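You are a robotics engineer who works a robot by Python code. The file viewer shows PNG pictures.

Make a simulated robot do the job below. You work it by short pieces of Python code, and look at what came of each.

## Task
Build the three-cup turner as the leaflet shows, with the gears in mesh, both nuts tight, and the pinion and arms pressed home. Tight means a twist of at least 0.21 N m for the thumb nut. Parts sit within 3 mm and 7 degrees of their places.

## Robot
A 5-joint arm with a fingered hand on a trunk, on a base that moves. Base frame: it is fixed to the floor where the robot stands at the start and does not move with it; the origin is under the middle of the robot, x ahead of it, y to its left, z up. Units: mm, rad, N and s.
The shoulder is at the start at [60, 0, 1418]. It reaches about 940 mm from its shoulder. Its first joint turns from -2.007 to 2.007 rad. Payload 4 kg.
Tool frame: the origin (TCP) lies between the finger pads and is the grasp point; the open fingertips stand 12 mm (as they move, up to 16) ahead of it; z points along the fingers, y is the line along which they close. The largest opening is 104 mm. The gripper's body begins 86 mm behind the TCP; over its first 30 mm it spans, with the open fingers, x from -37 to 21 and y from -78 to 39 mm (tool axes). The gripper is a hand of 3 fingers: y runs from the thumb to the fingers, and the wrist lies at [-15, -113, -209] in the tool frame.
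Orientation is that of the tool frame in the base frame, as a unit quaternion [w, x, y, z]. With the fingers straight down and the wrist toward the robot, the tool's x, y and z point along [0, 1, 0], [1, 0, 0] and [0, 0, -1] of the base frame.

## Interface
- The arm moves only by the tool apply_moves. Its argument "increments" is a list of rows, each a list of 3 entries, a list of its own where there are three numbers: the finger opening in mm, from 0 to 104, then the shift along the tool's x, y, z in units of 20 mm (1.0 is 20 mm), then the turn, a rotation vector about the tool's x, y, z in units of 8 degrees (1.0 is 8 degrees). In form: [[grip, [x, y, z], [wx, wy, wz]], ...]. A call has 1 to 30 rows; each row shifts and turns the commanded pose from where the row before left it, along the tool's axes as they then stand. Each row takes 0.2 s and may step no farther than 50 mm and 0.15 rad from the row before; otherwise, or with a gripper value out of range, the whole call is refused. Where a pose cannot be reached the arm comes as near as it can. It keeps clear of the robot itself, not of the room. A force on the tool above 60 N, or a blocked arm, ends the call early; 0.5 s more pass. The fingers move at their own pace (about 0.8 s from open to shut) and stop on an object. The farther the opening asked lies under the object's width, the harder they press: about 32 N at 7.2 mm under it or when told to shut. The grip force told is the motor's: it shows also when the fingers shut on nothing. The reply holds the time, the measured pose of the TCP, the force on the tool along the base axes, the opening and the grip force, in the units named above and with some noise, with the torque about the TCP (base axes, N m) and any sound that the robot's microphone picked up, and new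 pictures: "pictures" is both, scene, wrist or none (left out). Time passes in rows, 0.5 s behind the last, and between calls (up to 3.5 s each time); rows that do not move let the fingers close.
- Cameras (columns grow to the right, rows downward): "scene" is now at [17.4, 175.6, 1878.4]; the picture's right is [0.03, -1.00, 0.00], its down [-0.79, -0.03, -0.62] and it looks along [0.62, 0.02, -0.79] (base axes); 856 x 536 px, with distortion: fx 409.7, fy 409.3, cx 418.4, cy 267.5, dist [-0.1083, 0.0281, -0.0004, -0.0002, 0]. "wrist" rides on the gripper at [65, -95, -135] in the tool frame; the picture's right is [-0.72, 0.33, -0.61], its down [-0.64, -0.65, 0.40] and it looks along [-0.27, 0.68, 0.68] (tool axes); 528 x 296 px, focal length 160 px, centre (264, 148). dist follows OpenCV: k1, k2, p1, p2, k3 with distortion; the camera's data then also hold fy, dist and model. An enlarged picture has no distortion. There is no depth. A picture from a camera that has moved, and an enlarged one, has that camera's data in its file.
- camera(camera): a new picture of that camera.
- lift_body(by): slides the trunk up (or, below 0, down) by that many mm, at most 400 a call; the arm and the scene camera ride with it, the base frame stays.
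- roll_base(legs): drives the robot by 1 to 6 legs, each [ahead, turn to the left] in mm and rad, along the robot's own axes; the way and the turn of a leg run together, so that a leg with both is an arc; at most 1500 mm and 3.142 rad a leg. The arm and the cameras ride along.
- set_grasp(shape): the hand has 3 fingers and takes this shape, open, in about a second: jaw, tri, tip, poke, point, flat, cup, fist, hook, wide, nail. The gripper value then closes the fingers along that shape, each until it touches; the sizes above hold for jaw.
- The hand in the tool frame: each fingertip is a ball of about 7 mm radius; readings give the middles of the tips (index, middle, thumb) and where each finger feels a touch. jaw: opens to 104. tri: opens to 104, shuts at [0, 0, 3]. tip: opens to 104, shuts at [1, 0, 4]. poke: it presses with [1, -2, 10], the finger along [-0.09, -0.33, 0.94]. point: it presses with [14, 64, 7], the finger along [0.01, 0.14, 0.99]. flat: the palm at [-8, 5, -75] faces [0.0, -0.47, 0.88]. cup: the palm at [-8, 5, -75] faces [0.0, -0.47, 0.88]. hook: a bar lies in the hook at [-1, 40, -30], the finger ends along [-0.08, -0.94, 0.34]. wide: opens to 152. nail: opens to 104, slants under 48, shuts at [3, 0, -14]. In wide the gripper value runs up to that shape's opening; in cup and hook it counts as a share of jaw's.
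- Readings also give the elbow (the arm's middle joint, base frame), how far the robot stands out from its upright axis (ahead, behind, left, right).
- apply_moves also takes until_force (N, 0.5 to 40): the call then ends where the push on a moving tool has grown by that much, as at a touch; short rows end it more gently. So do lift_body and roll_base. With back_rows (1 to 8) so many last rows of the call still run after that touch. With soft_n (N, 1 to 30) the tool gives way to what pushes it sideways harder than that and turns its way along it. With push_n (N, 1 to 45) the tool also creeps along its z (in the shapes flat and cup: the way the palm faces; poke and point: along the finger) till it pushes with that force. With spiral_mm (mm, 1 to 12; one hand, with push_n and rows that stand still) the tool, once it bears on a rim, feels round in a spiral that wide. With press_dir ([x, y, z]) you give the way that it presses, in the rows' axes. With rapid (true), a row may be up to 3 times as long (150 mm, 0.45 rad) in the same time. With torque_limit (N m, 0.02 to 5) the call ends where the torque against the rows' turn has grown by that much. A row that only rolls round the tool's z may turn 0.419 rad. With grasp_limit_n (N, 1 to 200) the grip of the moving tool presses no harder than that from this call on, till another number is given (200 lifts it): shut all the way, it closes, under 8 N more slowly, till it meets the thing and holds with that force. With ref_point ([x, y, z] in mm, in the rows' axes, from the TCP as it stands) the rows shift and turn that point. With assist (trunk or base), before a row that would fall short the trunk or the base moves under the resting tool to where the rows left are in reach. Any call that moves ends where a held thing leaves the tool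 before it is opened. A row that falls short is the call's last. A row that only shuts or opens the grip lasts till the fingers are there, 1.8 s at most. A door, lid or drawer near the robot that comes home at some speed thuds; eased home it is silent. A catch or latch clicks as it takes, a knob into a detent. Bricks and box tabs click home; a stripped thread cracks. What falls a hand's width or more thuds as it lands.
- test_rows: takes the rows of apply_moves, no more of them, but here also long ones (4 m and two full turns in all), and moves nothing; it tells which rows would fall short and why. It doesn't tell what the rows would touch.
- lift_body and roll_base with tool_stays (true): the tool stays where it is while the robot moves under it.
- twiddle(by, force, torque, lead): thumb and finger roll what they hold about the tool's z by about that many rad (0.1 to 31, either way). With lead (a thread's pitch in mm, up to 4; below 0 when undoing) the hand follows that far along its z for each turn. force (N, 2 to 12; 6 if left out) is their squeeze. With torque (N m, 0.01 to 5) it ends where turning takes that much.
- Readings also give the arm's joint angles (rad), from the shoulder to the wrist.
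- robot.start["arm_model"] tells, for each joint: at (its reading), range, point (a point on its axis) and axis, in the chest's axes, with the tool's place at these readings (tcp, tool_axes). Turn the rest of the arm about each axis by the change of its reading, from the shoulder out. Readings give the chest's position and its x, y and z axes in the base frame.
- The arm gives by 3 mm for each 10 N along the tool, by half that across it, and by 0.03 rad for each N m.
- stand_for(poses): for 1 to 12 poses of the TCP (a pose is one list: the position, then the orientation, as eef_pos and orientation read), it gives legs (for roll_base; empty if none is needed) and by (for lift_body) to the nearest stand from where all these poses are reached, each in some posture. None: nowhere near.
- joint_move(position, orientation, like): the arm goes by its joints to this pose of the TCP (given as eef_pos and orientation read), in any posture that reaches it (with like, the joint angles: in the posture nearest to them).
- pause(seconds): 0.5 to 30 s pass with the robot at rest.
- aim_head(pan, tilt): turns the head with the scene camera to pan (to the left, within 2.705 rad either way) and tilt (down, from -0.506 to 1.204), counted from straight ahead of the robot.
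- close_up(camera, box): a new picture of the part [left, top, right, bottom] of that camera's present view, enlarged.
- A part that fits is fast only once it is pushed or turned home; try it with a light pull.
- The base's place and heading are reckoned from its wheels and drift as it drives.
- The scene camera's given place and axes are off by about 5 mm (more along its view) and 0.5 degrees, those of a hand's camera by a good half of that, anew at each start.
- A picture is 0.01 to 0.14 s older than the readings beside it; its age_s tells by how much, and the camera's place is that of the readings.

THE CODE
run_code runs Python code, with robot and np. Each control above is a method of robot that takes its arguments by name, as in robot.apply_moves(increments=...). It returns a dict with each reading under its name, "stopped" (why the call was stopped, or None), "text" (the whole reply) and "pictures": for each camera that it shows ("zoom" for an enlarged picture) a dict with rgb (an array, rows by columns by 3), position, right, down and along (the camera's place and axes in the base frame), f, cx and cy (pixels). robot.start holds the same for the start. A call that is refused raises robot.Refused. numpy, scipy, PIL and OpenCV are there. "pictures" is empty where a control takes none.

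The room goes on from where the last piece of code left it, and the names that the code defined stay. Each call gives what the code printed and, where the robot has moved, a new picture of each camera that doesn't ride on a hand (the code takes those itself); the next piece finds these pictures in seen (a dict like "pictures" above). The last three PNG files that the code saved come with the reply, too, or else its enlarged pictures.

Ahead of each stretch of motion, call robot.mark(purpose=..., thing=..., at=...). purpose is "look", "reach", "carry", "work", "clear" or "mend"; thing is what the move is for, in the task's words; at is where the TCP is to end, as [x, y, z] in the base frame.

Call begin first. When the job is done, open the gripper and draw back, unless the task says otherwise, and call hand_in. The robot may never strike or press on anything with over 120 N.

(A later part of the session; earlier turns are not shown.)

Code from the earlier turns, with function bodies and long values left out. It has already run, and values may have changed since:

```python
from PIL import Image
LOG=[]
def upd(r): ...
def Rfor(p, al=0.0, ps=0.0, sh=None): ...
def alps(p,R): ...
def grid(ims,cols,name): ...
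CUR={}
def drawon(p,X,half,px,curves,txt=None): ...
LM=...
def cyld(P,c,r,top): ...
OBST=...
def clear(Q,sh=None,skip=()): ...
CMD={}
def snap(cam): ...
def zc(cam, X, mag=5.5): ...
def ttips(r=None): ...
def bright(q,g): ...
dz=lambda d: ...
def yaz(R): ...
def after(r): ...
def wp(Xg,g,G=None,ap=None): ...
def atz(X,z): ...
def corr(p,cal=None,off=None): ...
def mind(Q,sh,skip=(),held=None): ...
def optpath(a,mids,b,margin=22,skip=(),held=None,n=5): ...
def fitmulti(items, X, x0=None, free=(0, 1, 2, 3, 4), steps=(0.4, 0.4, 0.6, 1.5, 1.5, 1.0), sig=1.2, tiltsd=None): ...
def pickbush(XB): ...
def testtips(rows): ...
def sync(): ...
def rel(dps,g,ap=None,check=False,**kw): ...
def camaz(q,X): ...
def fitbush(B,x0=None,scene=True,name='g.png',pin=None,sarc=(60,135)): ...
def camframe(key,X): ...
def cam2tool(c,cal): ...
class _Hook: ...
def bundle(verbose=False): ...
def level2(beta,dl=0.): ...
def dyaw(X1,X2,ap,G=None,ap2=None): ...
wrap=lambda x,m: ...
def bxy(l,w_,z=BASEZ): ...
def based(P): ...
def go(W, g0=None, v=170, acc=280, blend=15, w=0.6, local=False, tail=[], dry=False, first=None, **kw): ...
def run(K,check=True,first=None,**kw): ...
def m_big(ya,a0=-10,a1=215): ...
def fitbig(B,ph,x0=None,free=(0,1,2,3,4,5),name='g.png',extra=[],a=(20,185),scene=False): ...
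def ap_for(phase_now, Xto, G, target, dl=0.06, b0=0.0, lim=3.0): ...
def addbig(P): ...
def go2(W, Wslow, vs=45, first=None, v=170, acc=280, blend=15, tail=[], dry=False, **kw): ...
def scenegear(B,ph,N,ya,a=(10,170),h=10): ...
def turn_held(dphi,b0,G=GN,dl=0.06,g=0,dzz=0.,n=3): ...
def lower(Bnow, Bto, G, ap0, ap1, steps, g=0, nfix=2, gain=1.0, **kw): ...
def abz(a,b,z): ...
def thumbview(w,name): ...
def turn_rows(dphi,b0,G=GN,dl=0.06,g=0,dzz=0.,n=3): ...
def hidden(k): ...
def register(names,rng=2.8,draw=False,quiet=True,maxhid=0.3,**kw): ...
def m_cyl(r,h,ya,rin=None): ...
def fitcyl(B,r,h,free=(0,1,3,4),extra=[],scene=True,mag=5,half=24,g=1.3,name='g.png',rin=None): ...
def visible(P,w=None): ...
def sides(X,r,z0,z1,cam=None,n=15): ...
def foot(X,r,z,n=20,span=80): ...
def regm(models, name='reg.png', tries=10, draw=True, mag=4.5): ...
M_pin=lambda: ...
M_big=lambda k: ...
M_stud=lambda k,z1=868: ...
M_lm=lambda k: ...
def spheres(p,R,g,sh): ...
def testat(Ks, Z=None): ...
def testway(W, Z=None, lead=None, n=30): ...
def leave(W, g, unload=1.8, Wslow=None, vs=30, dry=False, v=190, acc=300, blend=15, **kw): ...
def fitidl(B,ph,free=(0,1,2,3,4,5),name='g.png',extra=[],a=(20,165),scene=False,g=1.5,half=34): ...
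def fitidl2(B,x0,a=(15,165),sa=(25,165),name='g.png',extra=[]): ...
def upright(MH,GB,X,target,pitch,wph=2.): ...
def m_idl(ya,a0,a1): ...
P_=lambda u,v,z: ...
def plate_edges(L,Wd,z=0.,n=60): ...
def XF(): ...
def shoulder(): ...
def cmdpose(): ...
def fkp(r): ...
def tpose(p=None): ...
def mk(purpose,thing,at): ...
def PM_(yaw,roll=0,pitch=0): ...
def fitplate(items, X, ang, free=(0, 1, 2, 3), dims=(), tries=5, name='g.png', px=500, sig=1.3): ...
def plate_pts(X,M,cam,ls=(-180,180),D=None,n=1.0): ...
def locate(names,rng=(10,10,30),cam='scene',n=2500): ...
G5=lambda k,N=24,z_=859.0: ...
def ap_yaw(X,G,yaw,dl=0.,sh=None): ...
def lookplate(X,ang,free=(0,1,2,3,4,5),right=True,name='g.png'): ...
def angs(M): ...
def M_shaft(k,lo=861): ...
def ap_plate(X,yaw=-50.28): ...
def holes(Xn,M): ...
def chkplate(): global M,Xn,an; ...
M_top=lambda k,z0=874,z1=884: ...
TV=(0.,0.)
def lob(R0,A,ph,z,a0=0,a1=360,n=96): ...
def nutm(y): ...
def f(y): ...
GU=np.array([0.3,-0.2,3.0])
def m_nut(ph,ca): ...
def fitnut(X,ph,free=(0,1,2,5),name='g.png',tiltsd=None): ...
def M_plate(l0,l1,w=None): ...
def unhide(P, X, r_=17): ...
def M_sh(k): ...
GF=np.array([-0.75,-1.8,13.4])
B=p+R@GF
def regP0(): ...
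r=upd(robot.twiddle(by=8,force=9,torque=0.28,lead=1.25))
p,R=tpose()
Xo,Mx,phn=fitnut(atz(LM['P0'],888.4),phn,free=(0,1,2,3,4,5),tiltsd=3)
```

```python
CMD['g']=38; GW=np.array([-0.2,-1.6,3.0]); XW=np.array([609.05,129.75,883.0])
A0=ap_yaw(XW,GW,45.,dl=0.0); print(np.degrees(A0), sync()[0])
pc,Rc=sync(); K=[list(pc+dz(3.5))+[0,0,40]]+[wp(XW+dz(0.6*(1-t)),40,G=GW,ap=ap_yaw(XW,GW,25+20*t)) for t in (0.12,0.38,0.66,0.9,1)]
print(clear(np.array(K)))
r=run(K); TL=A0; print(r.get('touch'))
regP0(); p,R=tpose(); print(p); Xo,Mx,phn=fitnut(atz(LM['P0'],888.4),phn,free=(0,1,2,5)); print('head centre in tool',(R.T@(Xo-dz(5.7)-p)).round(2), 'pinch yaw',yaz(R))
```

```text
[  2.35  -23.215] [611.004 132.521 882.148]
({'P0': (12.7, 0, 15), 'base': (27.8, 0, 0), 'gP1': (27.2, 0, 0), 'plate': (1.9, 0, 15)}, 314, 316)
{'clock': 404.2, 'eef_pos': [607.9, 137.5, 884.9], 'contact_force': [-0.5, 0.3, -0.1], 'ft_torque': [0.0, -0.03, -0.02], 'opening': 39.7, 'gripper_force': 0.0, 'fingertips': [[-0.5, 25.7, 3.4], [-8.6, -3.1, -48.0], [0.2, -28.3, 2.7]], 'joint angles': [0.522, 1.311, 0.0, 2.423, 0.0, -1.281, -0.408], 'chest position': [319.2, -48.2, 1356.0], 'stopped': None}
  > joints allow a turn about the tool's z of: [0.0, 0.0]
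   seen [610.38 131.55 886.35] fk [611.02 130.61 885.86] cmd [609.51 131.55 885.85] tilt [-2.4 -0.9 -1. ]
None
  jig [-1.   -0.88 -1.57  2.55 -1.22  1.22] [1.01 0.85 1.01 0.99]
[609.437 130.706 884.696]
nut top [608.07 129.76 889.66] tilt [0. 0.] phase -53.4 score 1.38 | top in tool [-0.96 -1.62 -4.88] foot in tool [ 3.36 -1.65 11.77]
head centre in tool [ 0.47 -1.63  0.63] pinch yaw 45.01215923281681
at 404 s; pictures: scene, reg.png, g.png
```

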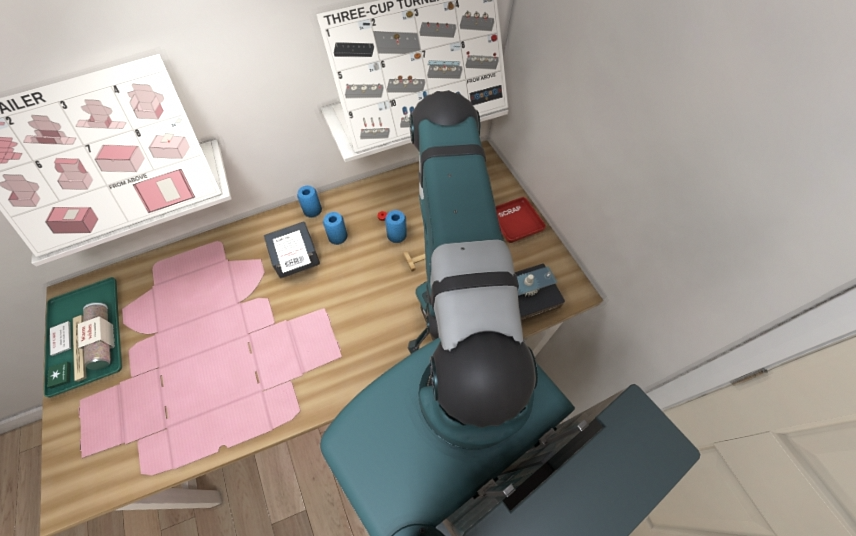

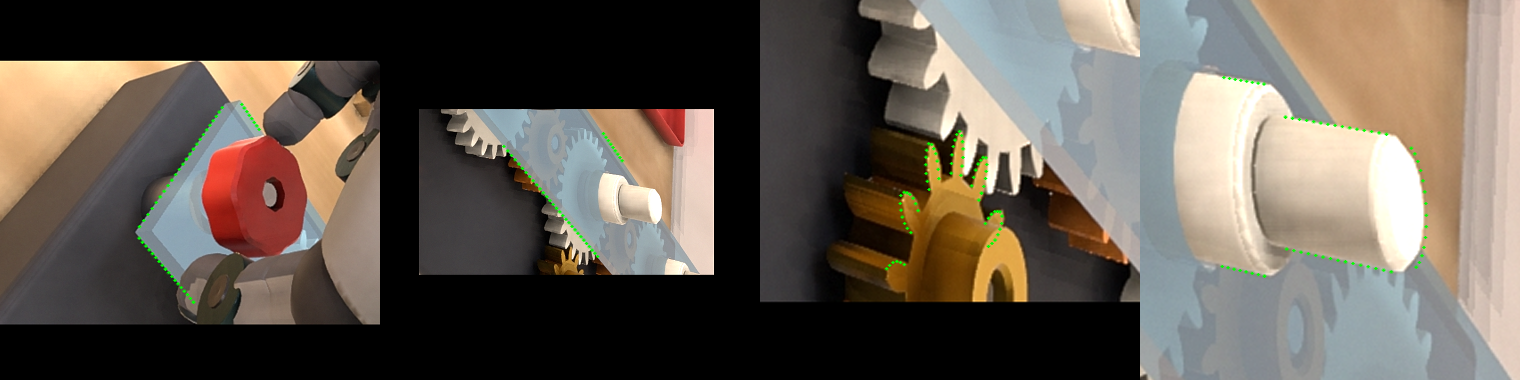

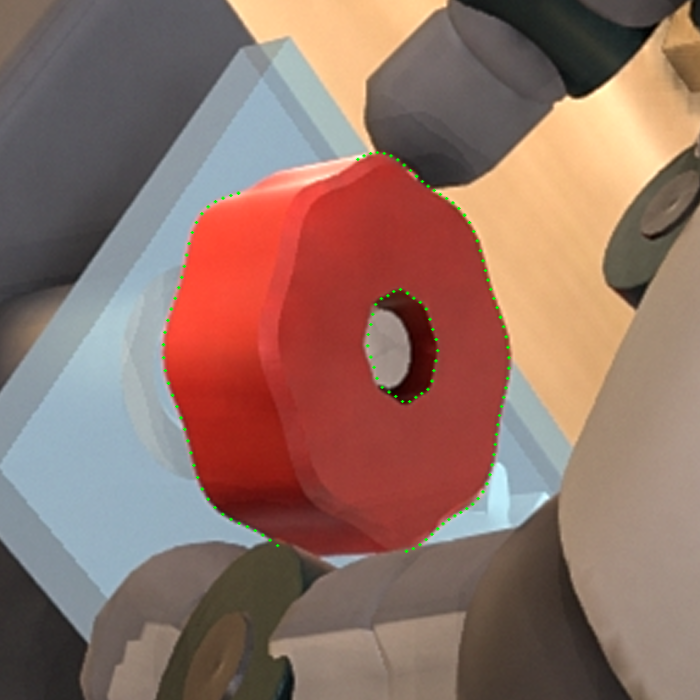

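```python
r=rel([[0,0,0]],0,grasp_limit_n=26); print(r.get('touch')); T0=np.array(r['ft_torque'])
def wring(y1,step=2.,lim=0.24,**kw):
    pc,Rc=sync(); X=pc+Rc@GW; y0=yaz(Rc); n=int(np.ceil(abs(y1-y0)/step)); K=[wp(X,0,G=GW,ap=ap_yaw(X,GW,y)) for y in np.linspace(y0,y1,n+1)[1:]]
    r=run(K,torque_limit=lim,**kw); print('yaw',round(y0,1),'->',round(yaz(tpose()[1]),1),'cmd',round(yaz(sync()[1]),1),'torque',r['ft_torque'],'force',r['contact_force'],r.get('touch')); return r
r=wring(20,step=1.8,lim=0.24)
Xo,Mx,phn=fitnut(Xo,phn-6,free=(0,1,2,5))
```

```text
{'clock': 405.7, 'eef_pos': [607.5, 137.7, 885.0], 'contact_force': [-0.3, -1.6, 0.6], 'ft_torque': [-0.01, -0.02, 0.04], 'opening': 24.5, 'gripper_force': 12.7, 'fingertips': [[0.6, 18.9, 4.3], [-8.6, -3.3, -52.3], [0.7, -20.0, 3.2]], 'joint angles': [0.52, 1.311, 0.0, 2.424, 0.0, -1.283, -0.407], 'chest position': [319.2, -48.3, 1356.0], 'stopped': None}
  > mean force: [-0.09, -0.4, 0.18]
  > touch: [[-0.2, 13.7, 3.8], -, [0.7, -15.5, 2.2]]
  > joints allow a turn about the tool's z of: [0.0, 0.0]
[[-0.2, 13.7, 3.8], None, [0.7, -15.5, 2.2]]
{'clock': 410.5, 'eef_pos': [606.2, 139.1, 884.7], 'contact_force': [-5.6, 12.3, 0.3], 'ft_torque': [-0.02, -0.02, 0.26], 'opening': 19.3, 'gripper_force': 25.8, 'fingertips': [[1.0, 13.3, 3.4], [-9.6, -4.1, -59.2], [-0.2, -16.6, 2.4]], 'joint angles': [0.576, 1.299, 0.0, 2.423, 0.0, -1.229, 0.058], 'chest position': [318.2, -47.1, 1355.6], 'stopped': None}
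  > touch: [[1.6, 13.1, 3.6], -, [-1.0, -13.7, 1.8]]
  > joints allow a turn about the tool's z of: [0.0, 0.0]
   seen [607.34 132.78 885.54] fk [608.23 132.08 885.28] cmd [610.55 129.79 886.25] tilt [-0.4 -3.9 11.4]
yaw 45.0 -> 20.7 cmd 20.0 torque [-0.02, -0.02, 0.26] force [-5.6, 12.3, 0.3] [[1.6, 13.1, 3.6], None, [-1.0, -13.7, 1.8]]
nut top [608.87 127.81 889.49] tilt [0. 0.] phase -53.9 score 1.08 | top in tool [-5.05 -0.31 -4.13] foot in tool [-5.65 -0.37 13.06]
at 410 s; pictures: scene, g.png
```

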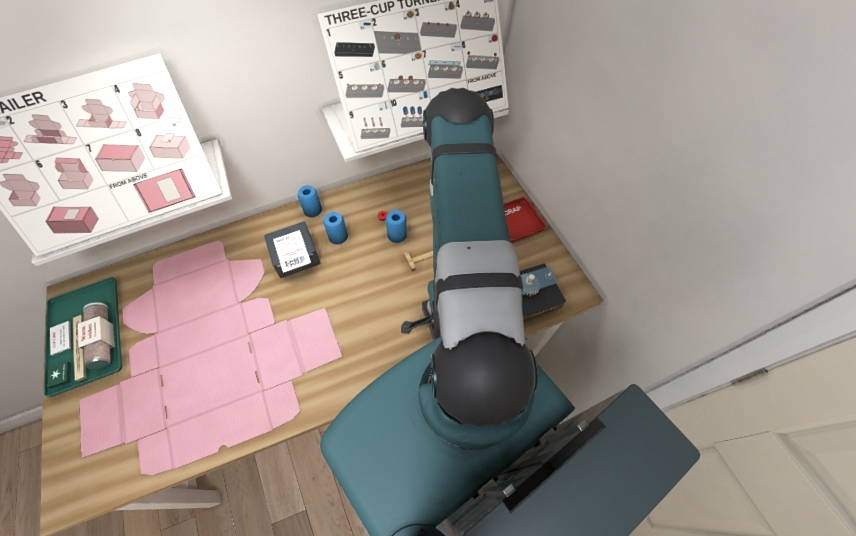

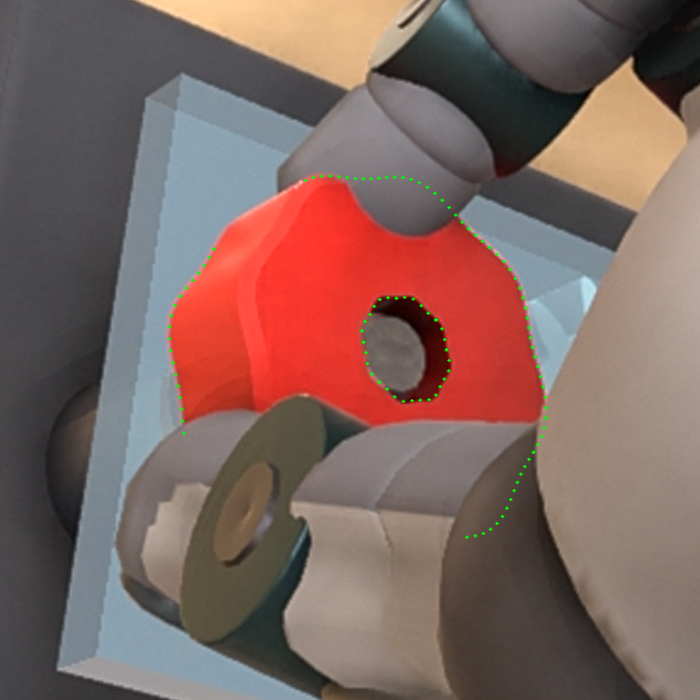

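```python
Ts=[]
for i in range(8):
    c_=robot.camera(camera='wrist'); Ts.append((c_.get('clock'),c_.get('ft_torque'),c_.get('contact_force')))
print(Ts, list(c_.keys()))
snap('wrist'); regP0(); p,R=tpose(); print(p); Xo,Mx,phn=fitnut(atz(LM['P0'],888.4),phn,free=(0,1,2,5))
```

```text
[(None, None, None), (None, None, None), (None, None, None), (None, None, None), (None, None, None), (None, None, None), (None, None, None), (None, None, None)] ['stopped', 'text', 'taken', 'pictures']
  jig [-0.09  1.73 -0.88 -0.26 -1.    2.26] [1.09 0.75 0.91 0.74]
[607.333 134.474 884.65 ]
nut top [608.8  129.55 888.68] tilt [0. 0.] phase -53.8 score 1.1 | top in tool [-4.98 -0.36 -4.21] foot in tool [-5.58 -0.44 12.98]
at 410 s; pictures: reg.png, g.png
```

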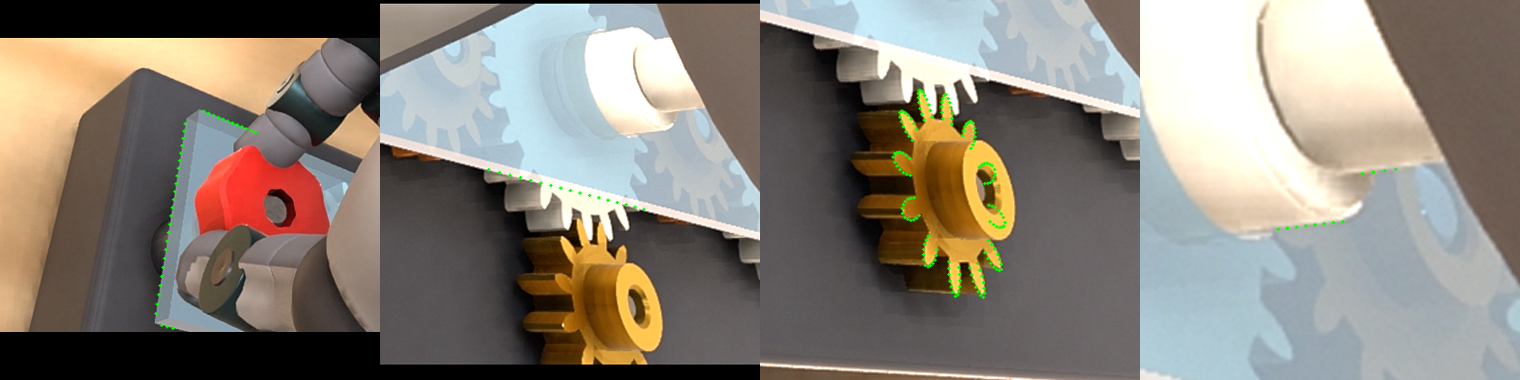

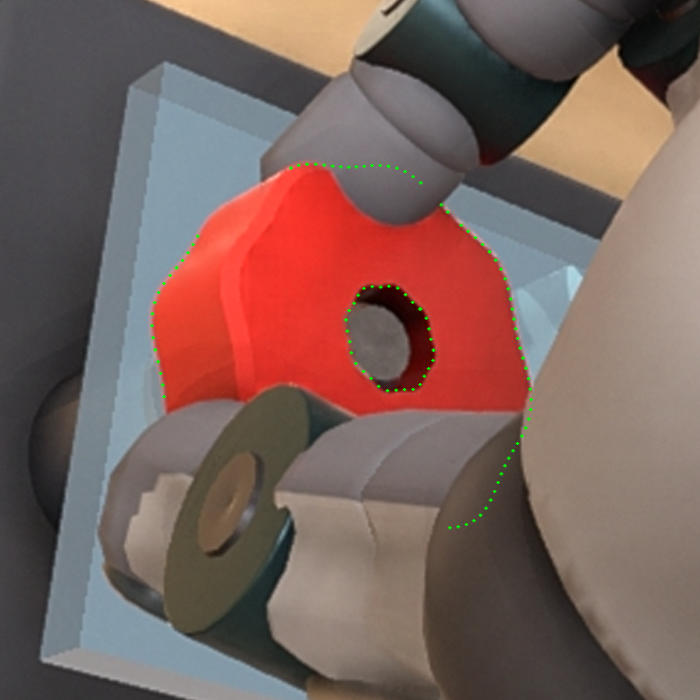

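```python
for i in range(5):
    r=upd(robot.pause(seconds=0.5)); print(r['clock'],r['ft_torque'],r['contact_force'],r.get('mean force'),r['opening'],r['gripper_force'],r.get('touch'),r['fingertips'])
after(r)
Z_=np.array([l_['ft_torque'] for l_ in LOG if l_.get('ft_torque') is not None and l_['clock']>295 and l_['clock']<405 and np.linalg.norm(l_['contact_force'])<2.2]); print(len(Z_),Z_.mean(0),Z_.std(0))
regP0(); p,R=tpose(); print(p); Xo,Mx,phn=fitnut(atz(LM['P0'],888.4),phn,free=(0,1,2,5))
```

```text
411.0 [0.07, 0.04, 0.27] [-5.1, 12.8, 0.1] [-5.81, 11.84, -0.32] 19.3 26.5 [[0.7, 13.4, 2.7], None, [-0.9, -13.1, 2.2]] [[1.0, 13.3, 3.4], [-9.6, -4.1, -59.2], [-0.2, -16.6, 2.4]]
411.5 [0.06, 0.0, 0.22] [-5.7, 9.9, 0.1] [-5.36, 10.22, -0.17] 19.5 25.3 [[1.2, 13.3, 3.2], None, [-0.4, -11.9, 1.6]] [[2.4, 12.8, 3.0], [-9.6, -4.1, -59.2], [-0.2, -16.6, 2.4]]
412.0 [0.04, 0.02, 0.21] [-5.5, 10.1, 0.3] [-5.86, 9.91, 0.51] 19.4 26.5 [[2.1, 12.5, 2.8], None, [0.4, -12.2, 1.7]] [[2.4, 12.8, 3.0], [-9.6, -4.1, -59.2], [-0.2, -16.6, 2.4]]
412.5 [0.03, -0.03, 0.19] [-5.8, 9.8, -0.2] [-5.68, 9.94, 0.13] 19.4 26.0 [[2.3, 13.5, 3.5], None, [-0.3, -12.6, 2.1]] [[2.4, 12.8, 3.0], [-9.6, -4.1, -59.2], [-0.2, -16.6, 2.4]]
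413.0 [0.0, -0.05, 0.23] [-5.3, 9.5, 0.6] [-5.58, 10.1, 0.19] 19.4 25.9 [[1.8, 11.9, 2.8], None, [0.0, -11.9, 2.2]] [[2.4, 12.8, 3.0], [-9.6, -4.1, -59.2], [-0.2, -16.6, 2.4]]
22 [0.001 0.004 0.007] [0.015 0.019 0.019]
  jig [-0.13  1.69 -0.84  0.83 -1.01  1.02] [0.93 0.73 0.92 0.75]
[607.06  133.834 884.599]
nut top [608.71 129.51 888.71] tilt [0. 0.] phase -53.7 score 1.13 | top in tool [-4.48  0.04 -4.28] foot in tool [-5.09 -0.05 12.91]
at 413 s; pictures: scene, reg.png, g.png
```

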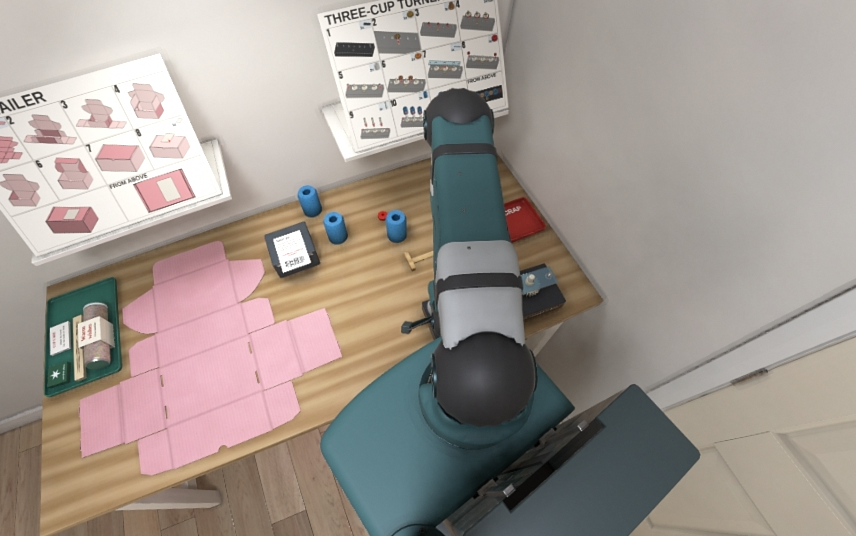

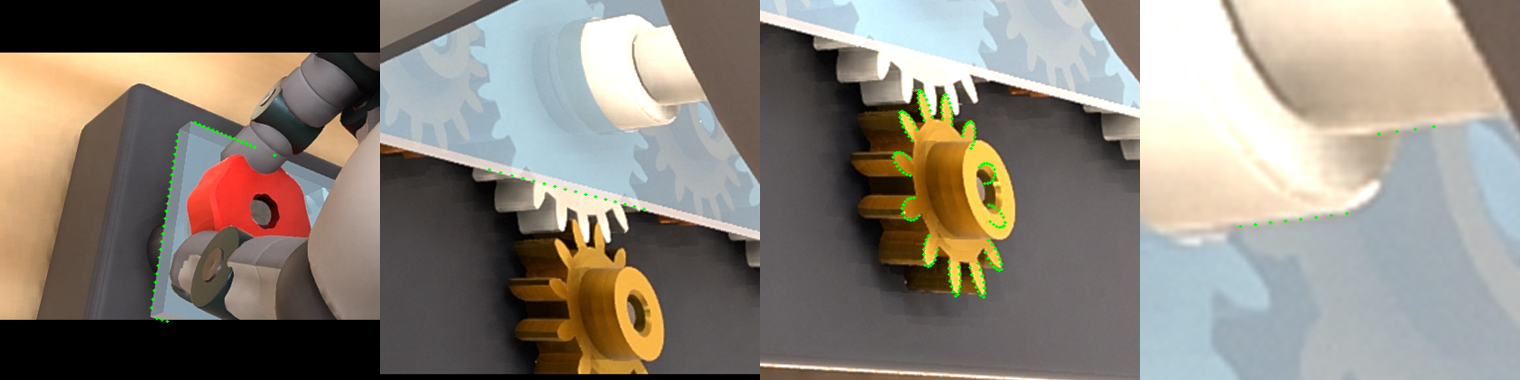

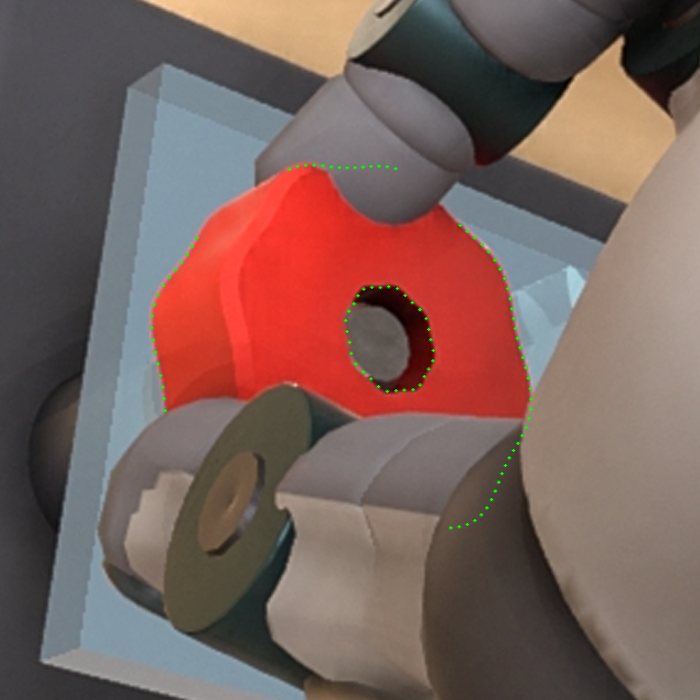

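```python
pc,Rc=sync(); x0,_=alps(pc,Rc); XW=np.array([609.0,129.7,883.3])
r=run([list(pc)+list(x0)+[36],wp(XW,36,G=GW,ap=(x0[0]/2,x0[1]/2)),wp(XW,36,G=GW,ap=TV)],grasp_limit_n=12); TL=TV
r=upd(robot.twiddle(by=0.6,force=12,torque=0.25)); after(r); print(r['text'])
regP0(); p,R=tpose(); print(p); Xo,Mx,phn=fitnut(atz(LM['P0'],888.4),phn,free=(0,1,2,5))
```

```text
{'clock': 414.9, 'eef_pos': [609.4, 136.2, 885.3], 'contact_force': [-0.5, -0.1, 0.1], 'ft_torque': [0.0, 0.03, -0.01], 'opening': 37.2, 'gripper_force': 0.0, 'fingertips': [[-0.1, 26.5, 3.6], [-9.6, -3.8, -51.4], [0.1, -27.2, 2.7]], 'joint angles': [0.581, 1.285, 0.0, 2.426, 0.0, -1.211, 0.002], 'chest position': [319.3, -47.3, 1355.2], 'stopped': None}
  > joints allow a turn about the tool's z of: [0.0, 0.0]
   seen [611.13 128.26 886.86] fk [611.01 129.34 886.52] cmd [610.39 130.51 886.3 ] tilt [-2.1  2.6 -2.7]
clock: 424.0
eef_pos: [609.7, 136.4, 885.3]
orientation: [-0.002, 0.543, 0.84, -0.001]
contact_force: [-0.2, 0.4, 0.2]
mean force: [0.62, 0.18, 0.29]
ft_torque: [0.03, 0.02, -0.03]
opening: 32.1
gripper_force: 0.1
shape: tip
fingertips: [[7.9, 21.1, 4.1], [-8.2, -3.0, -50.2], [-7.5, -21.5, 3.2]]
joint angles: [0.581, 1.285, 0.0, 2.426, 0.0, -1.21, 0.002]
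elbow: [657.8, 140.2, 1417.3]
trunk travel left (down, up): [-868.0, 122.0]
robot x, y, heading: [320.1, -46.2, 1.005]
stands out: [424.0, 286.0, 326.0, 326.0]
chest position: [319.3, -47.4, 1355.2]
chest axes: [[0.5369, 0.8436, 0.0], [-0.8436, 0.5369, 0.0], [0.0, 0.0, 1.0]]
head pan, tilt: [-0.62, 1.051]
fingers rolled: 0.559
strokes: 3
  jig [-1.54  2.31 -1.32  1.6  -1.08  0.38] [1.01 0.73 0.92 0.89]
[609.808 130.734 885.566]
nut top [608.9  129.53 888.55] tilt [0. 0.] phase -53.7 score 1.36 | top in tool [-0.75 -1.32 -2.98] foot in tool [-0.76 -1.29 14.22]
at 424 s; pictures: scene, reg.png, g.png
```

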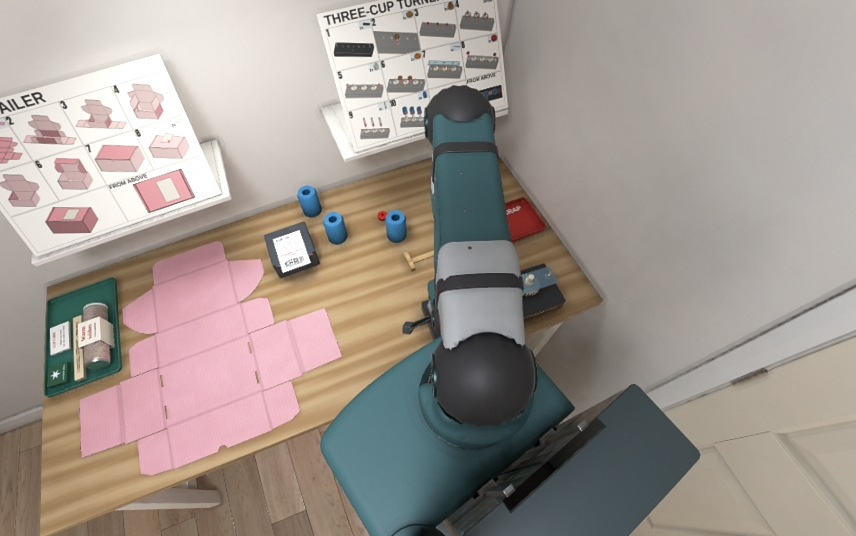

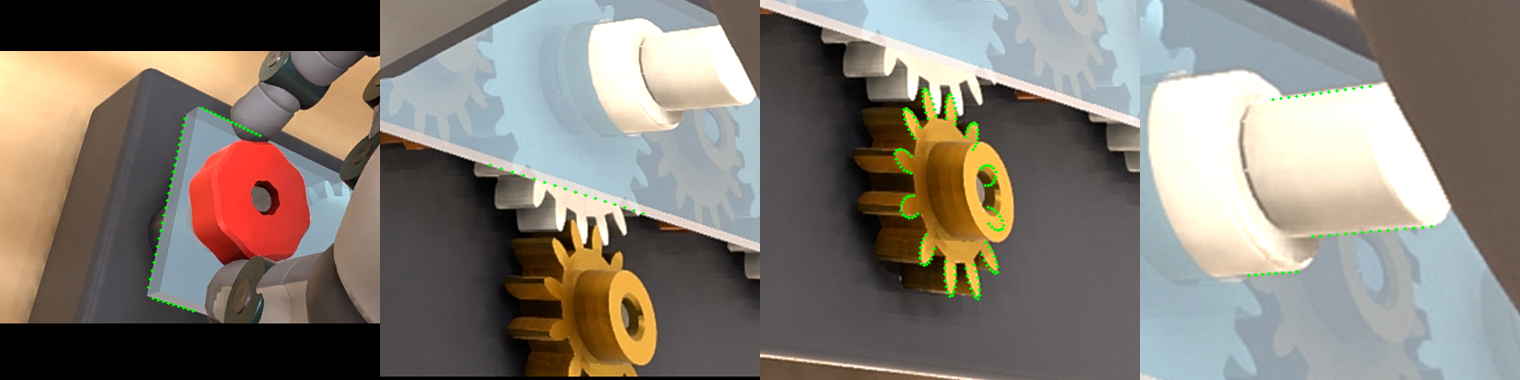

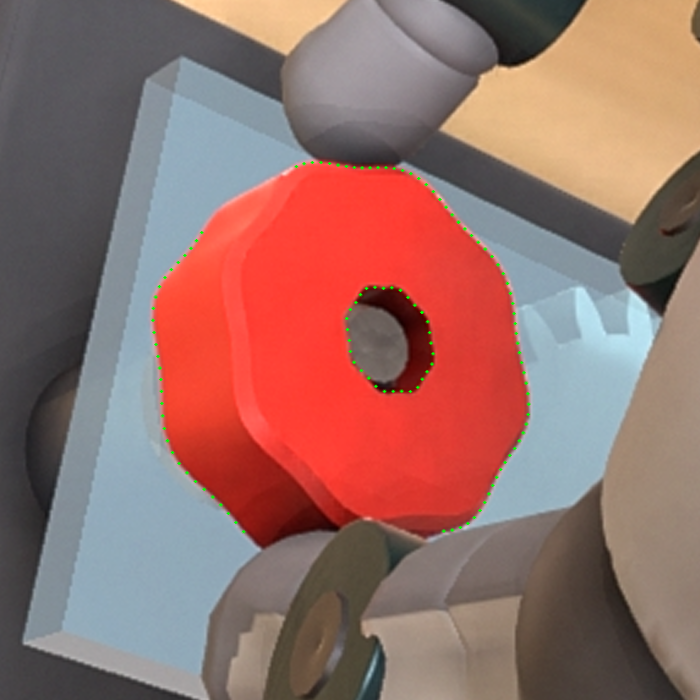

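```python
OBST['P0']=lambda Q,c=LM['P0'].copy():cyld(Q,c,15.4,888.6)
XN=LM['nutA']-[0,0,5.9]
for al_ in (0,-4,-7,-10):
    for ps_ in (-20,-10,0,10,20):
        k=np.array([wp(XN,40,G=GU,ap=(np.radians(al_),np.radians(ps_)))]); Rk=Rfor(k[0,:3],k[0,3],k[0,4]); c_=clear(k,skip=('nutA','table'))
        print(al_,ps_,'dl %.1f beta %.1f yaw %.1f'%(np.degrees(np.arcsin(Rk[2,1])),np.degrees(np.arcsin(Rk[2,0])),yaz(Rk)),c_)
snap('scene'); z=zc('scene',LM['nutA']+[-20,-30,20],5.5); Image.fromarray(z['rgb']).save('s.png')
q=corr(zc('scene',LM['nutA'],5.5)); ca=camaz(q,LM['nutA']); best=max((fitmulti([(q,lambda d:m_nut(p0+d,ca))],LM['nutA'],free=(0,1,5),steps=(0.5,0.5,0.5,1,1,3))+(p0,) for p0 in (0,15,30)),key=lambda t:t[2]); print(best[0],best[2],best[3]); phA=best[3]+best[0][5]
grid([drawon(bright(q,1.2),LM['nutA'],30,500,[(best[1][0],(0,255,0))])],1,'g.png')
```

```text
0 -20 dl -1.7 beta -11.9 yaw 52.2 ({'foam3': (1.2, 0, 24)}, 635, 635)
0 -10 dl -0.4 beta -6.0 yaw 43.7 ({'foam3': (1.4, 0, 24)}, 635, 635)
0 0 dl 0.0 beta 0.0 yaw 35.1 ({'foam3': (1.6, 0, 24)}, 634, 634)
0 10 dl -0.4 beta 6.0 yaw 26.6 ({'foam3': (1.8, 0, 24)}, 632, 632)
0 20 dl -1.7 beta 11.9 yaw 18.2 ({'foam3': (1.4, 0, 26)}, 631, 631)
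-4 -20 dl -5.5 beta -10.7 yaw 52.2 ({'foam3': (4.4, 0, 24)}, 644, 644)
-4 -10 dl -4.4 beta -5.4 yaw 43.7 ({'foam3': (4.5, 0, 24)}, 644, 644)
-4 0 dl -4.0 beta 0.0 yaw 35.1 ({'foam3': (4.7, 0, 24)}, 643, 643)
-4 10 dl -4.4 beta 5.4 yaw 26.6 ({'foam3': (4.8, 0, 24)}, 641, 641)
-4 20 dl -5.5 beta 10.7 yaw 18.1 ({'foam3': (4.9, 0, 24)}, 639, 639)
-7 -20 dl -8.4 beta -9.8 yaw 52.3 ({'shelf': (38.9, 0, 35), 'foam3': (6.9, 0, 24)}, 652, 652)
-7 -10 dl -7.4 beta -5.0 yaw 43.7 ({'shelf': (40.6, 0, 35), 'foam3': (7.0, 0, 24)}, 652, 652)
-7 0 dl -7.0 beta 0.0 yaw 35.1 ({'shelf': (43.6, 0, 35), 'foam3': (7.1, 0, 24)}, 651, 651)
-7 10 dl -7.4 beta 5.0 yaw 26.5 ({'foam3': (7.2, 0, 24)}, 649, 649)
-7 20 dl -8.4 beta 9.8 yaw 18.0 ({'foam3': (7.3, 0, 24)}, 646, 646)
-10 -20 dl -11.3 beta -8.9 yaw 52.5 ({'shelf': (27.2, 0, 35), 'foam3': (9.5, 0, 22)}, 661, 661)
-10 -10 dl -10.3 beta -4.5 yaw 43.8 ({'shelf': (28.9, 0, 35), 'foam3': (9.6, 0, 24)}, 660, 660)
-10 0 dl -10.0 beta 0.0 yaw 35.1 ({'shelf': (31.8, 0, 35), 'foam3': (9.7, 0, 24)}, 659, 659)
-10 10 dl -10.3 beta 4.5 yaw 26.4 ({'shelf': (35.8, 0, 35), 'foam3': (9.8, 0, 24)}, 657, 657)
-10 20 dl -11.3 beta 8.9 yaw 17.9 ({'shelf': (40.8, 0, 35), 'foam3': (9.9, 0, 24)}, 654, 654)
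[ 0.5    0.051  0.     0.     0.    -9.168] 1.5556511878967285 0
at 424 s; pictures: s.png, g.png
```

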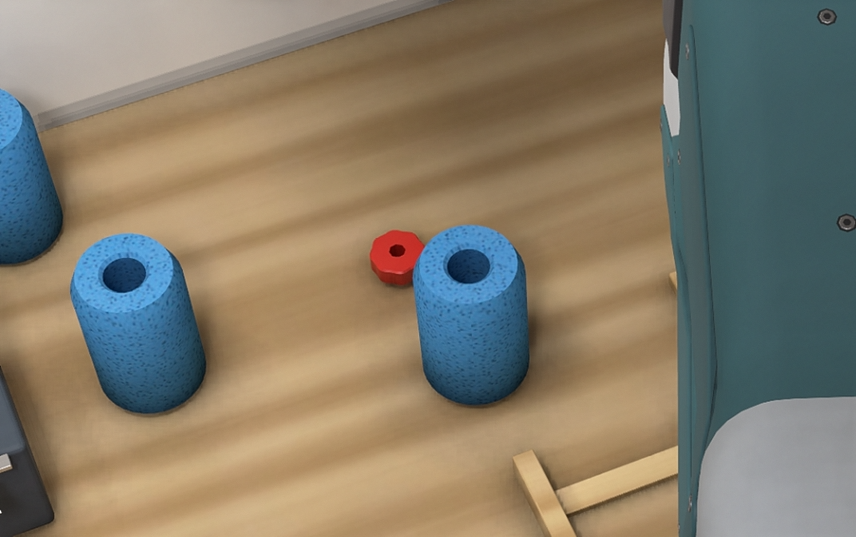

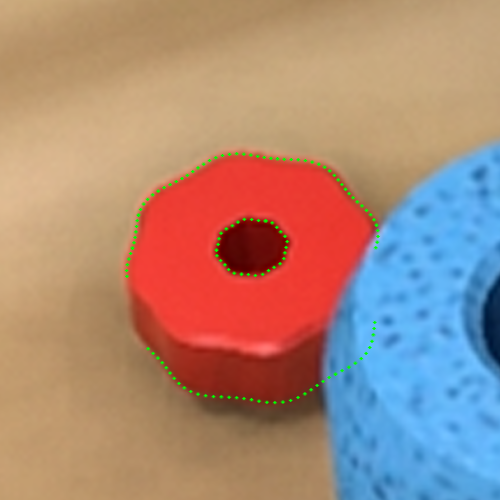

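```python
LM['nutA']=np.array([876.4,390.9,816.7]); XN=LM['nutA']-[0,0,5.9]; TA=(np.radians(-6),0.); CMD['g']=36
pc,Rc=sync(); Rk=Rfor(XN,*TA); off=Rk[:,0]*7+Rk[:,1]*7; off[2]=0
mk('reach','thumb nut',XN)
W=[list(pc+dz(32))+[0,0,40],list(np.r_[750,285,918])+[TA[0]*0.5,0,40],wp(atz(XN+off*1.3+[-8,0,0],914),40,G=GU,ap=TA),wp(atz(XN+off,875),40,G=GU,ap=TA),wp(atz(XN+off*0.3,846),41,G=GU,ap=TA)]
Q=go(W,v=190,acc=300,blend=14,dry=True); print({k:v_ for k,v_ in zip(OBST,mind(Q,shoulder()).min(0).round(0).tolist()) if v_<40})
```

```text
16 ({'shelf': (-8.0, 12, 31), 'leaflet': (10.6, 12, 31), 'foam3': (10.5, 15, 23), 'P0': (1.3, 0, 15), 'base': (34.4, 0, 0), 'gP1': (30.0, 0, 0), 'nutA': (20.8, 15, 0), 'plate': (8.5, 0, 0)}, 295, 633)
every row is in reach
{'shelf': -8.0, 'leaflet': 11.0, 'foam3': 10.0, 'P0': 1.0, 'base': 34.0, 'gP1': 30.0, 'nutA': 21.0, 'plate': 9.0}
at 424 s; pictures: scene
```

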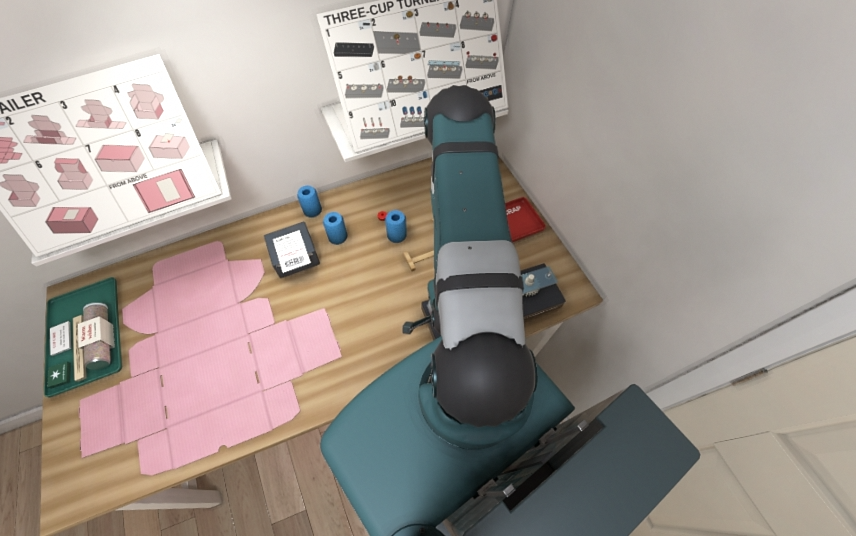

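```python
a_=list(pc+dz(26))+[0,0,40]; b_=wp(atz(XN+off*0.9,840),41,G=GU,ap=TA)
W=[a_]+optpath(a_,[[680,240,900,TA[0]*0.3,0,40],[765,360,870,TA[0]*0.7,0,40],[835,408,850,TA[0],0,40]],b_,margin=24,skip=('nutA','table','P0','plate'))
print(np.round(W,1))
Q=go(W,v=190,acc=300,blend=14,dry=True); print({k:v_ for k,v_ in zip(OBST,mind(Q,shoulder()).min(0).round(0).tolist()) if v_<40}); print(np.c_[Q[:,:3],mind(Q,shoulder())[:,[list(OBST).index(k) for k in('foam3','foam2','shelf','nutA','P0')]]].round(0))
```

```text
min clearance 15.5
[[610.1 130.3 912.5   0.    0.   40. ]
 [687.2 271.3 879.6  -0.    0.   40. ]
 [762.7 390.1 854.   -0.1   0.   40. ]
 [828.9 452.9 843.4  -0.1   0.   40. ]
 [878.5 399.7 843.   -0.1   0.   41. ]]
16 ({'shelf': (24.8, 12, 32), 'leaflet': (41.0, 12, 35), 'foam2': (24.0, 10, 6), 'foam3': (15.5, 15, 24), 'P0': (1.5, 0, 15), 'base': (34.7, 0, 0), 'gP1': (30.3, 0, 0), 'nutA': (17.8, 15, 15), 'plate': (8.8, 0, 0)}, 296, 640)
every row is in reach
{'shelf': 25.0, 'foam2': 24.0, 'foam3': 16.0, 'P0': 1.0, 'base': 35.0, 'gP1': 30.0, 'nutA': 18.0, 'plate': 9.0}
[[610. 130. 893. 222. 321. 327. 328.   1.]
 [612. 133. 910. 222. 320. 319. 331.  12.]
 [626. 159. 906. 194. 290. 293. 302.   6.]
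 [644. 192. 898. 159. 251. 261. 266.  25.]
 [661. 224. 891. 126. 212. 230. 231.  57.]
 [679. 257. 883.  95. 174. 202. 197.  90.]
 [698. 289. 876.  69. 137. 173. 163. 125.]
 [718. 321. 869.  47. 101. 145. 131. 160.]
 [738. 352. 862.  36.  66. 122. 103. 195.]
 [759. 384. 855.  40.  36.  97.  81. 218.]
 [785. 411. 850.  48.  24.  69.  63. 244.]
 [812. 437. 846.  57.  34.  40.  58. 274.]
 [842. 439. 843.  50.  46.  25.  46. 286.]
 [862. 417. 843.  29.  74.  26.  25. 282.]
 [874. 404. 843.  18.  91.  26.  19. 281.]
 [878. 400. 843.  16.  96.  27.  18. 281.]]
at 424 s; pictures: scene
```

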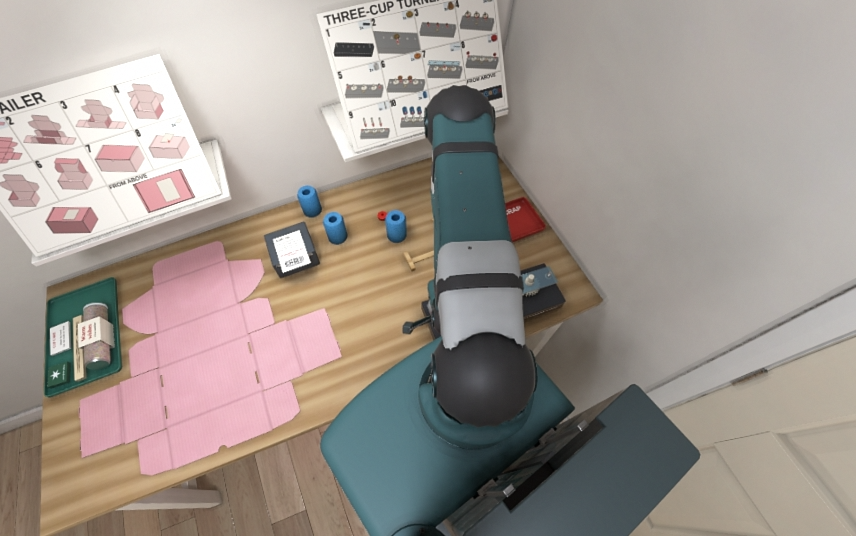

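```python
W=[list(pc+dz(36))+[0,0,40],[690,266,897,TA[0]*0.3,0,40],[768,382,860,TA[0]*0.7,0,40],[828,430,846,TA[0],0,40],b_]
Q=go(W,v=180,acc=280,blend=16,dry=True); m_=mind(Q,shoulder()); print(np.c_[Q[:,:3],m_[:,[list(OBST).index(k) for k in('foam3','foam2','shelf','nutA','P0')]]].round(0))
assert m_[2:,[list(OBST).index(k) for k in('foam3','foam2','shelf','P0')]].min()>12
r=go(W,v=180,acc=280,blend=16); TL=TA
Xo,Mx,phn=fitnut(LM['nutA'],phA,free=(0,1,2,5)); Image.fromarray(CUR['wrist']['rgb']).resize((1056,592)).save('w.png')
```

```text
17 ({'shelf': (26.5, 16, 32), 'leaflet': (43.2, 16, 35), 'foam2': (37.6, 11, 4), 'foam3': (15.5, 16, 24), 'P0': (1.2, 0, 15), 'base': (33.8, 0, 0), 'gP1': (29.5, 0, 0), 'nutA': (17.8, 16, 15), 'plate': (7.9, 0, 0)}, 294, 640)
every row is in reach
[[610. 130. 892. 222. 321. 327. 328.   1.]
 [610. 130. 907. 225. 323. 323. 333.  10.]
 [618. 144. 920. 213. 310. 305. 323.  20.]
 [635. 172. 915. 181. 275. 275. 290.  19.]
 [652. 202. 909. 150. 241. 245. 258.  40.]
 [669. 231. 904. 120. 206. 216. 226.  69.]
 [686. 260. 898.  92. 172. 188. 195.  99.]
 [705. 288. 890.  67. 139. 163. 164. 129.]
 [723. 315. 881.  47. 107. 138. 134. 160.]
 [742. 343. 872.  38.  77. 118. 106. 191.]
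 [760. 370. 864.  34.  51.  98.  82. 217.]
 [783. 394. 856.  35.  38.  75.  60. 237.]
 [810. 415. 850.  41.  42.  52.  46. 260.]
 [839. 423. 845.  36.  57.  32.  34. 278.]
 [861. 410. 844.  22.  79.  29.  21. 279.]
 [874. 402. 843.  17.  92.  27.  18. 280.]
 [878. 400. 843.  16.  96.  27.  18. 281.]]
17 ({'shelf': (26.5, 16, 32), 'leaflet': (43.2, 16, 35), 'foam2': (37.6, 11, 4), 'foam3': (15.5, 16, 24), 'P0': (1.2, 0, 15), 'base': (33.8, 0, 0), 'gP1': (29.5, 0, 0), 'nutA': (17.8, 16, 15), 'plate': (7.9, 0, 0)}, 294, 640)
{'clock': 427.9, 'eef_pos': [869.9, 410.7, 840.1], 'contact_force': [-0.8, -0.4, 0.2], 'ft_torque': [0.0, 0.01, 0.0], 'opening': 41.9, 'gripper_force': 0.0, 'fingertips': [[-0.2, 27.2, 4.0], [-9.0, -4.7, -46.7], [-0.5, -27.8, 2.9]], 'joint angles': [0.361, 1.52, 0.0, 1.028, 0.0, 0.051, -0.005], 'chest position': [319.3, -47.3, 1355.2], 'stopped': None}
  > joints allow a turn about the tool's z of: [0.0, 0.0]
   seen [878.86 399.4  841.15] fk [880.07 399.57 842.23] cmd [878.49 399.71 842.96] tilt [-1.9 -1.3  3.3]
nut top [877.09 391.41 817.33] tilt [0. 0.] phase -12.5 score 1.26 | top in tool [-5.39 -3.59 24.35] foot in tool [-5.35 -1.79 41.45]
at 428 s; pictures: scene, g.png, w.png
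```

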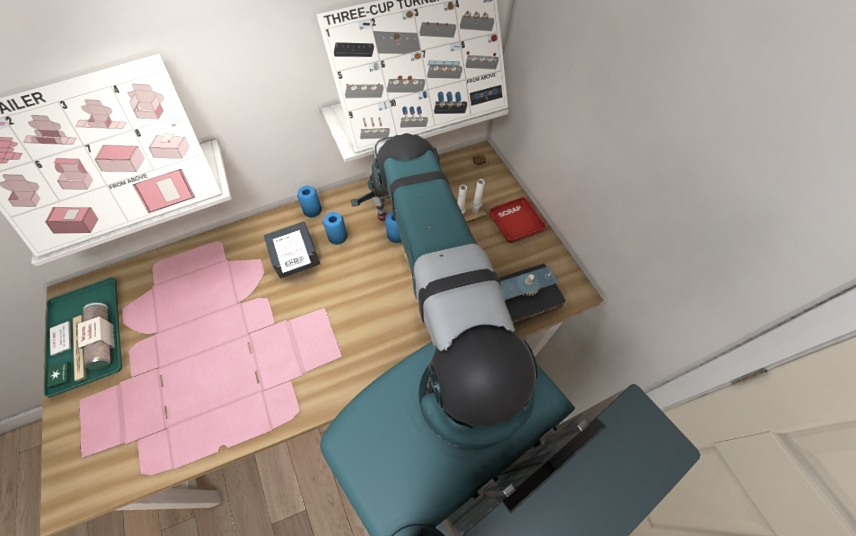

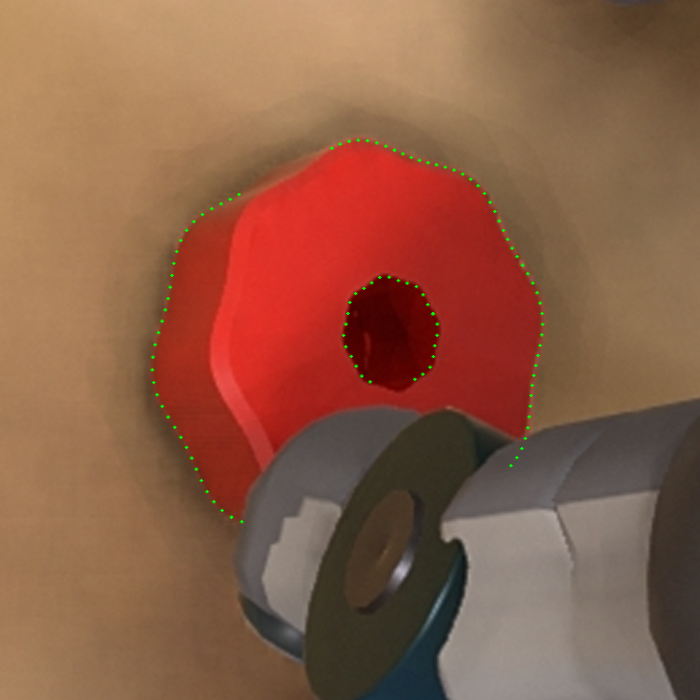

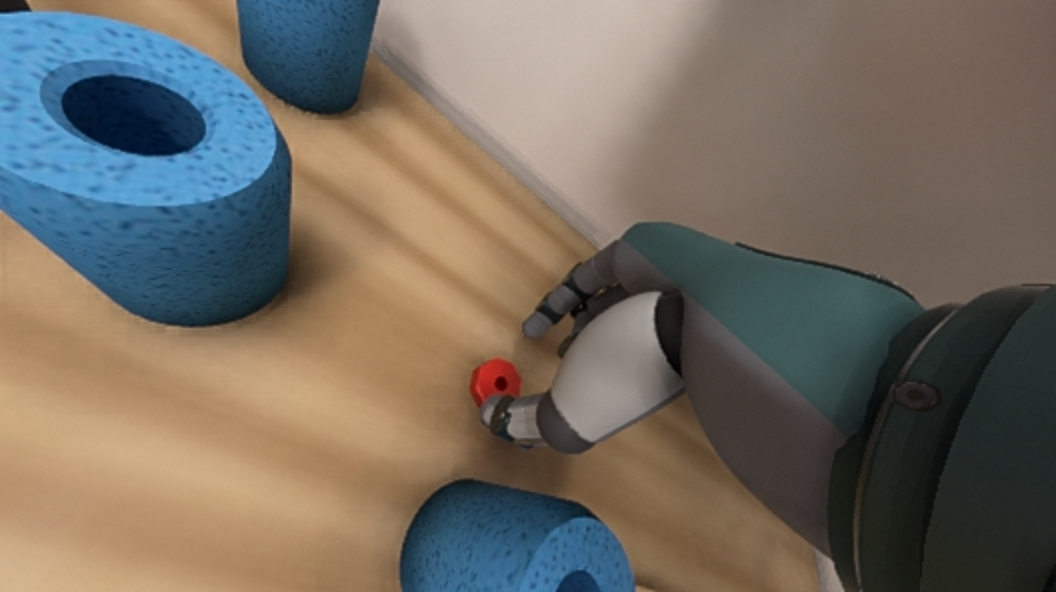

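```python
GU=np.array([0.0,-0.8,3.0]); XN=np.array([876.9,391.3,811.4])
r=go2([wp(XN+dz(15),41,G=GU,ap=TA)],wp(XN,41,G=GU,ap=TA),vs=30,v=70,acc=200); print(r.get('touch'))
Xo,Mx,phn=fitnut(Xo,phn,free=(0,1,2,5)); p,R=tpose(); print('head centre in tool',(R.T@(Xo-dz(6)-p)).round(2)); print(ttips()-Xo)
```

```text
6 ({'shelf': (29.4, 0, 35), 'foam3': (7.5, 1, 24), 'table': (25.4, 5, 0), 'nutA': (2.1, 4, 15)}, 641, 649)
{'clock': 429.3, 'eef_pos': [870.4, 404.2, 816.2], 'contact_force': [-0.3, -0.5, -0.4], 'ft_torque': [0.0, -0.01, 0.01], 'opening': 41.9, 'gripper_force': 0.1, 'fingertips': [[-0.2, 27.2, 4.0], [-9.0, -4.7, -46.7], [-0.5, -27.8, 2.9]], 'joint angles': [0.368, 1.59, 0.0, 0.97, 0.0, 0.038, -0.003], 'chest position': [319.3, -47.4, 1355.2], 'stopped': None}
  > touch: [[4.4, 29.7, 11.7], -, -]
  > joints allow a turn about the tool's z of: [0.0, 0.0]
   seen [876.03 391.8  815.39] fk [878.52 392.82 815.79] cmd [877.81 391.94 814.3 ] tilt [-1.8  0.3  4.1]
[[4.4, 29.7, 11.7], None, None]
nut top [874.86 391.13 818.26] tilt [0. 0.] phase -12.7 score 1.32 | top in tool [ 0.13 -1.64 -2.71] foot in tool [ 0.15  0.18 14.39]
head centre in tool [ 0.14 -1.01  3.25]
[[ 23.015  15.899  -9.728]
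 [  6.567  -6.47   44.074]
 [-21.334 -15.909  -2.815]]
at 429 s; pictures: scene, g.png
```

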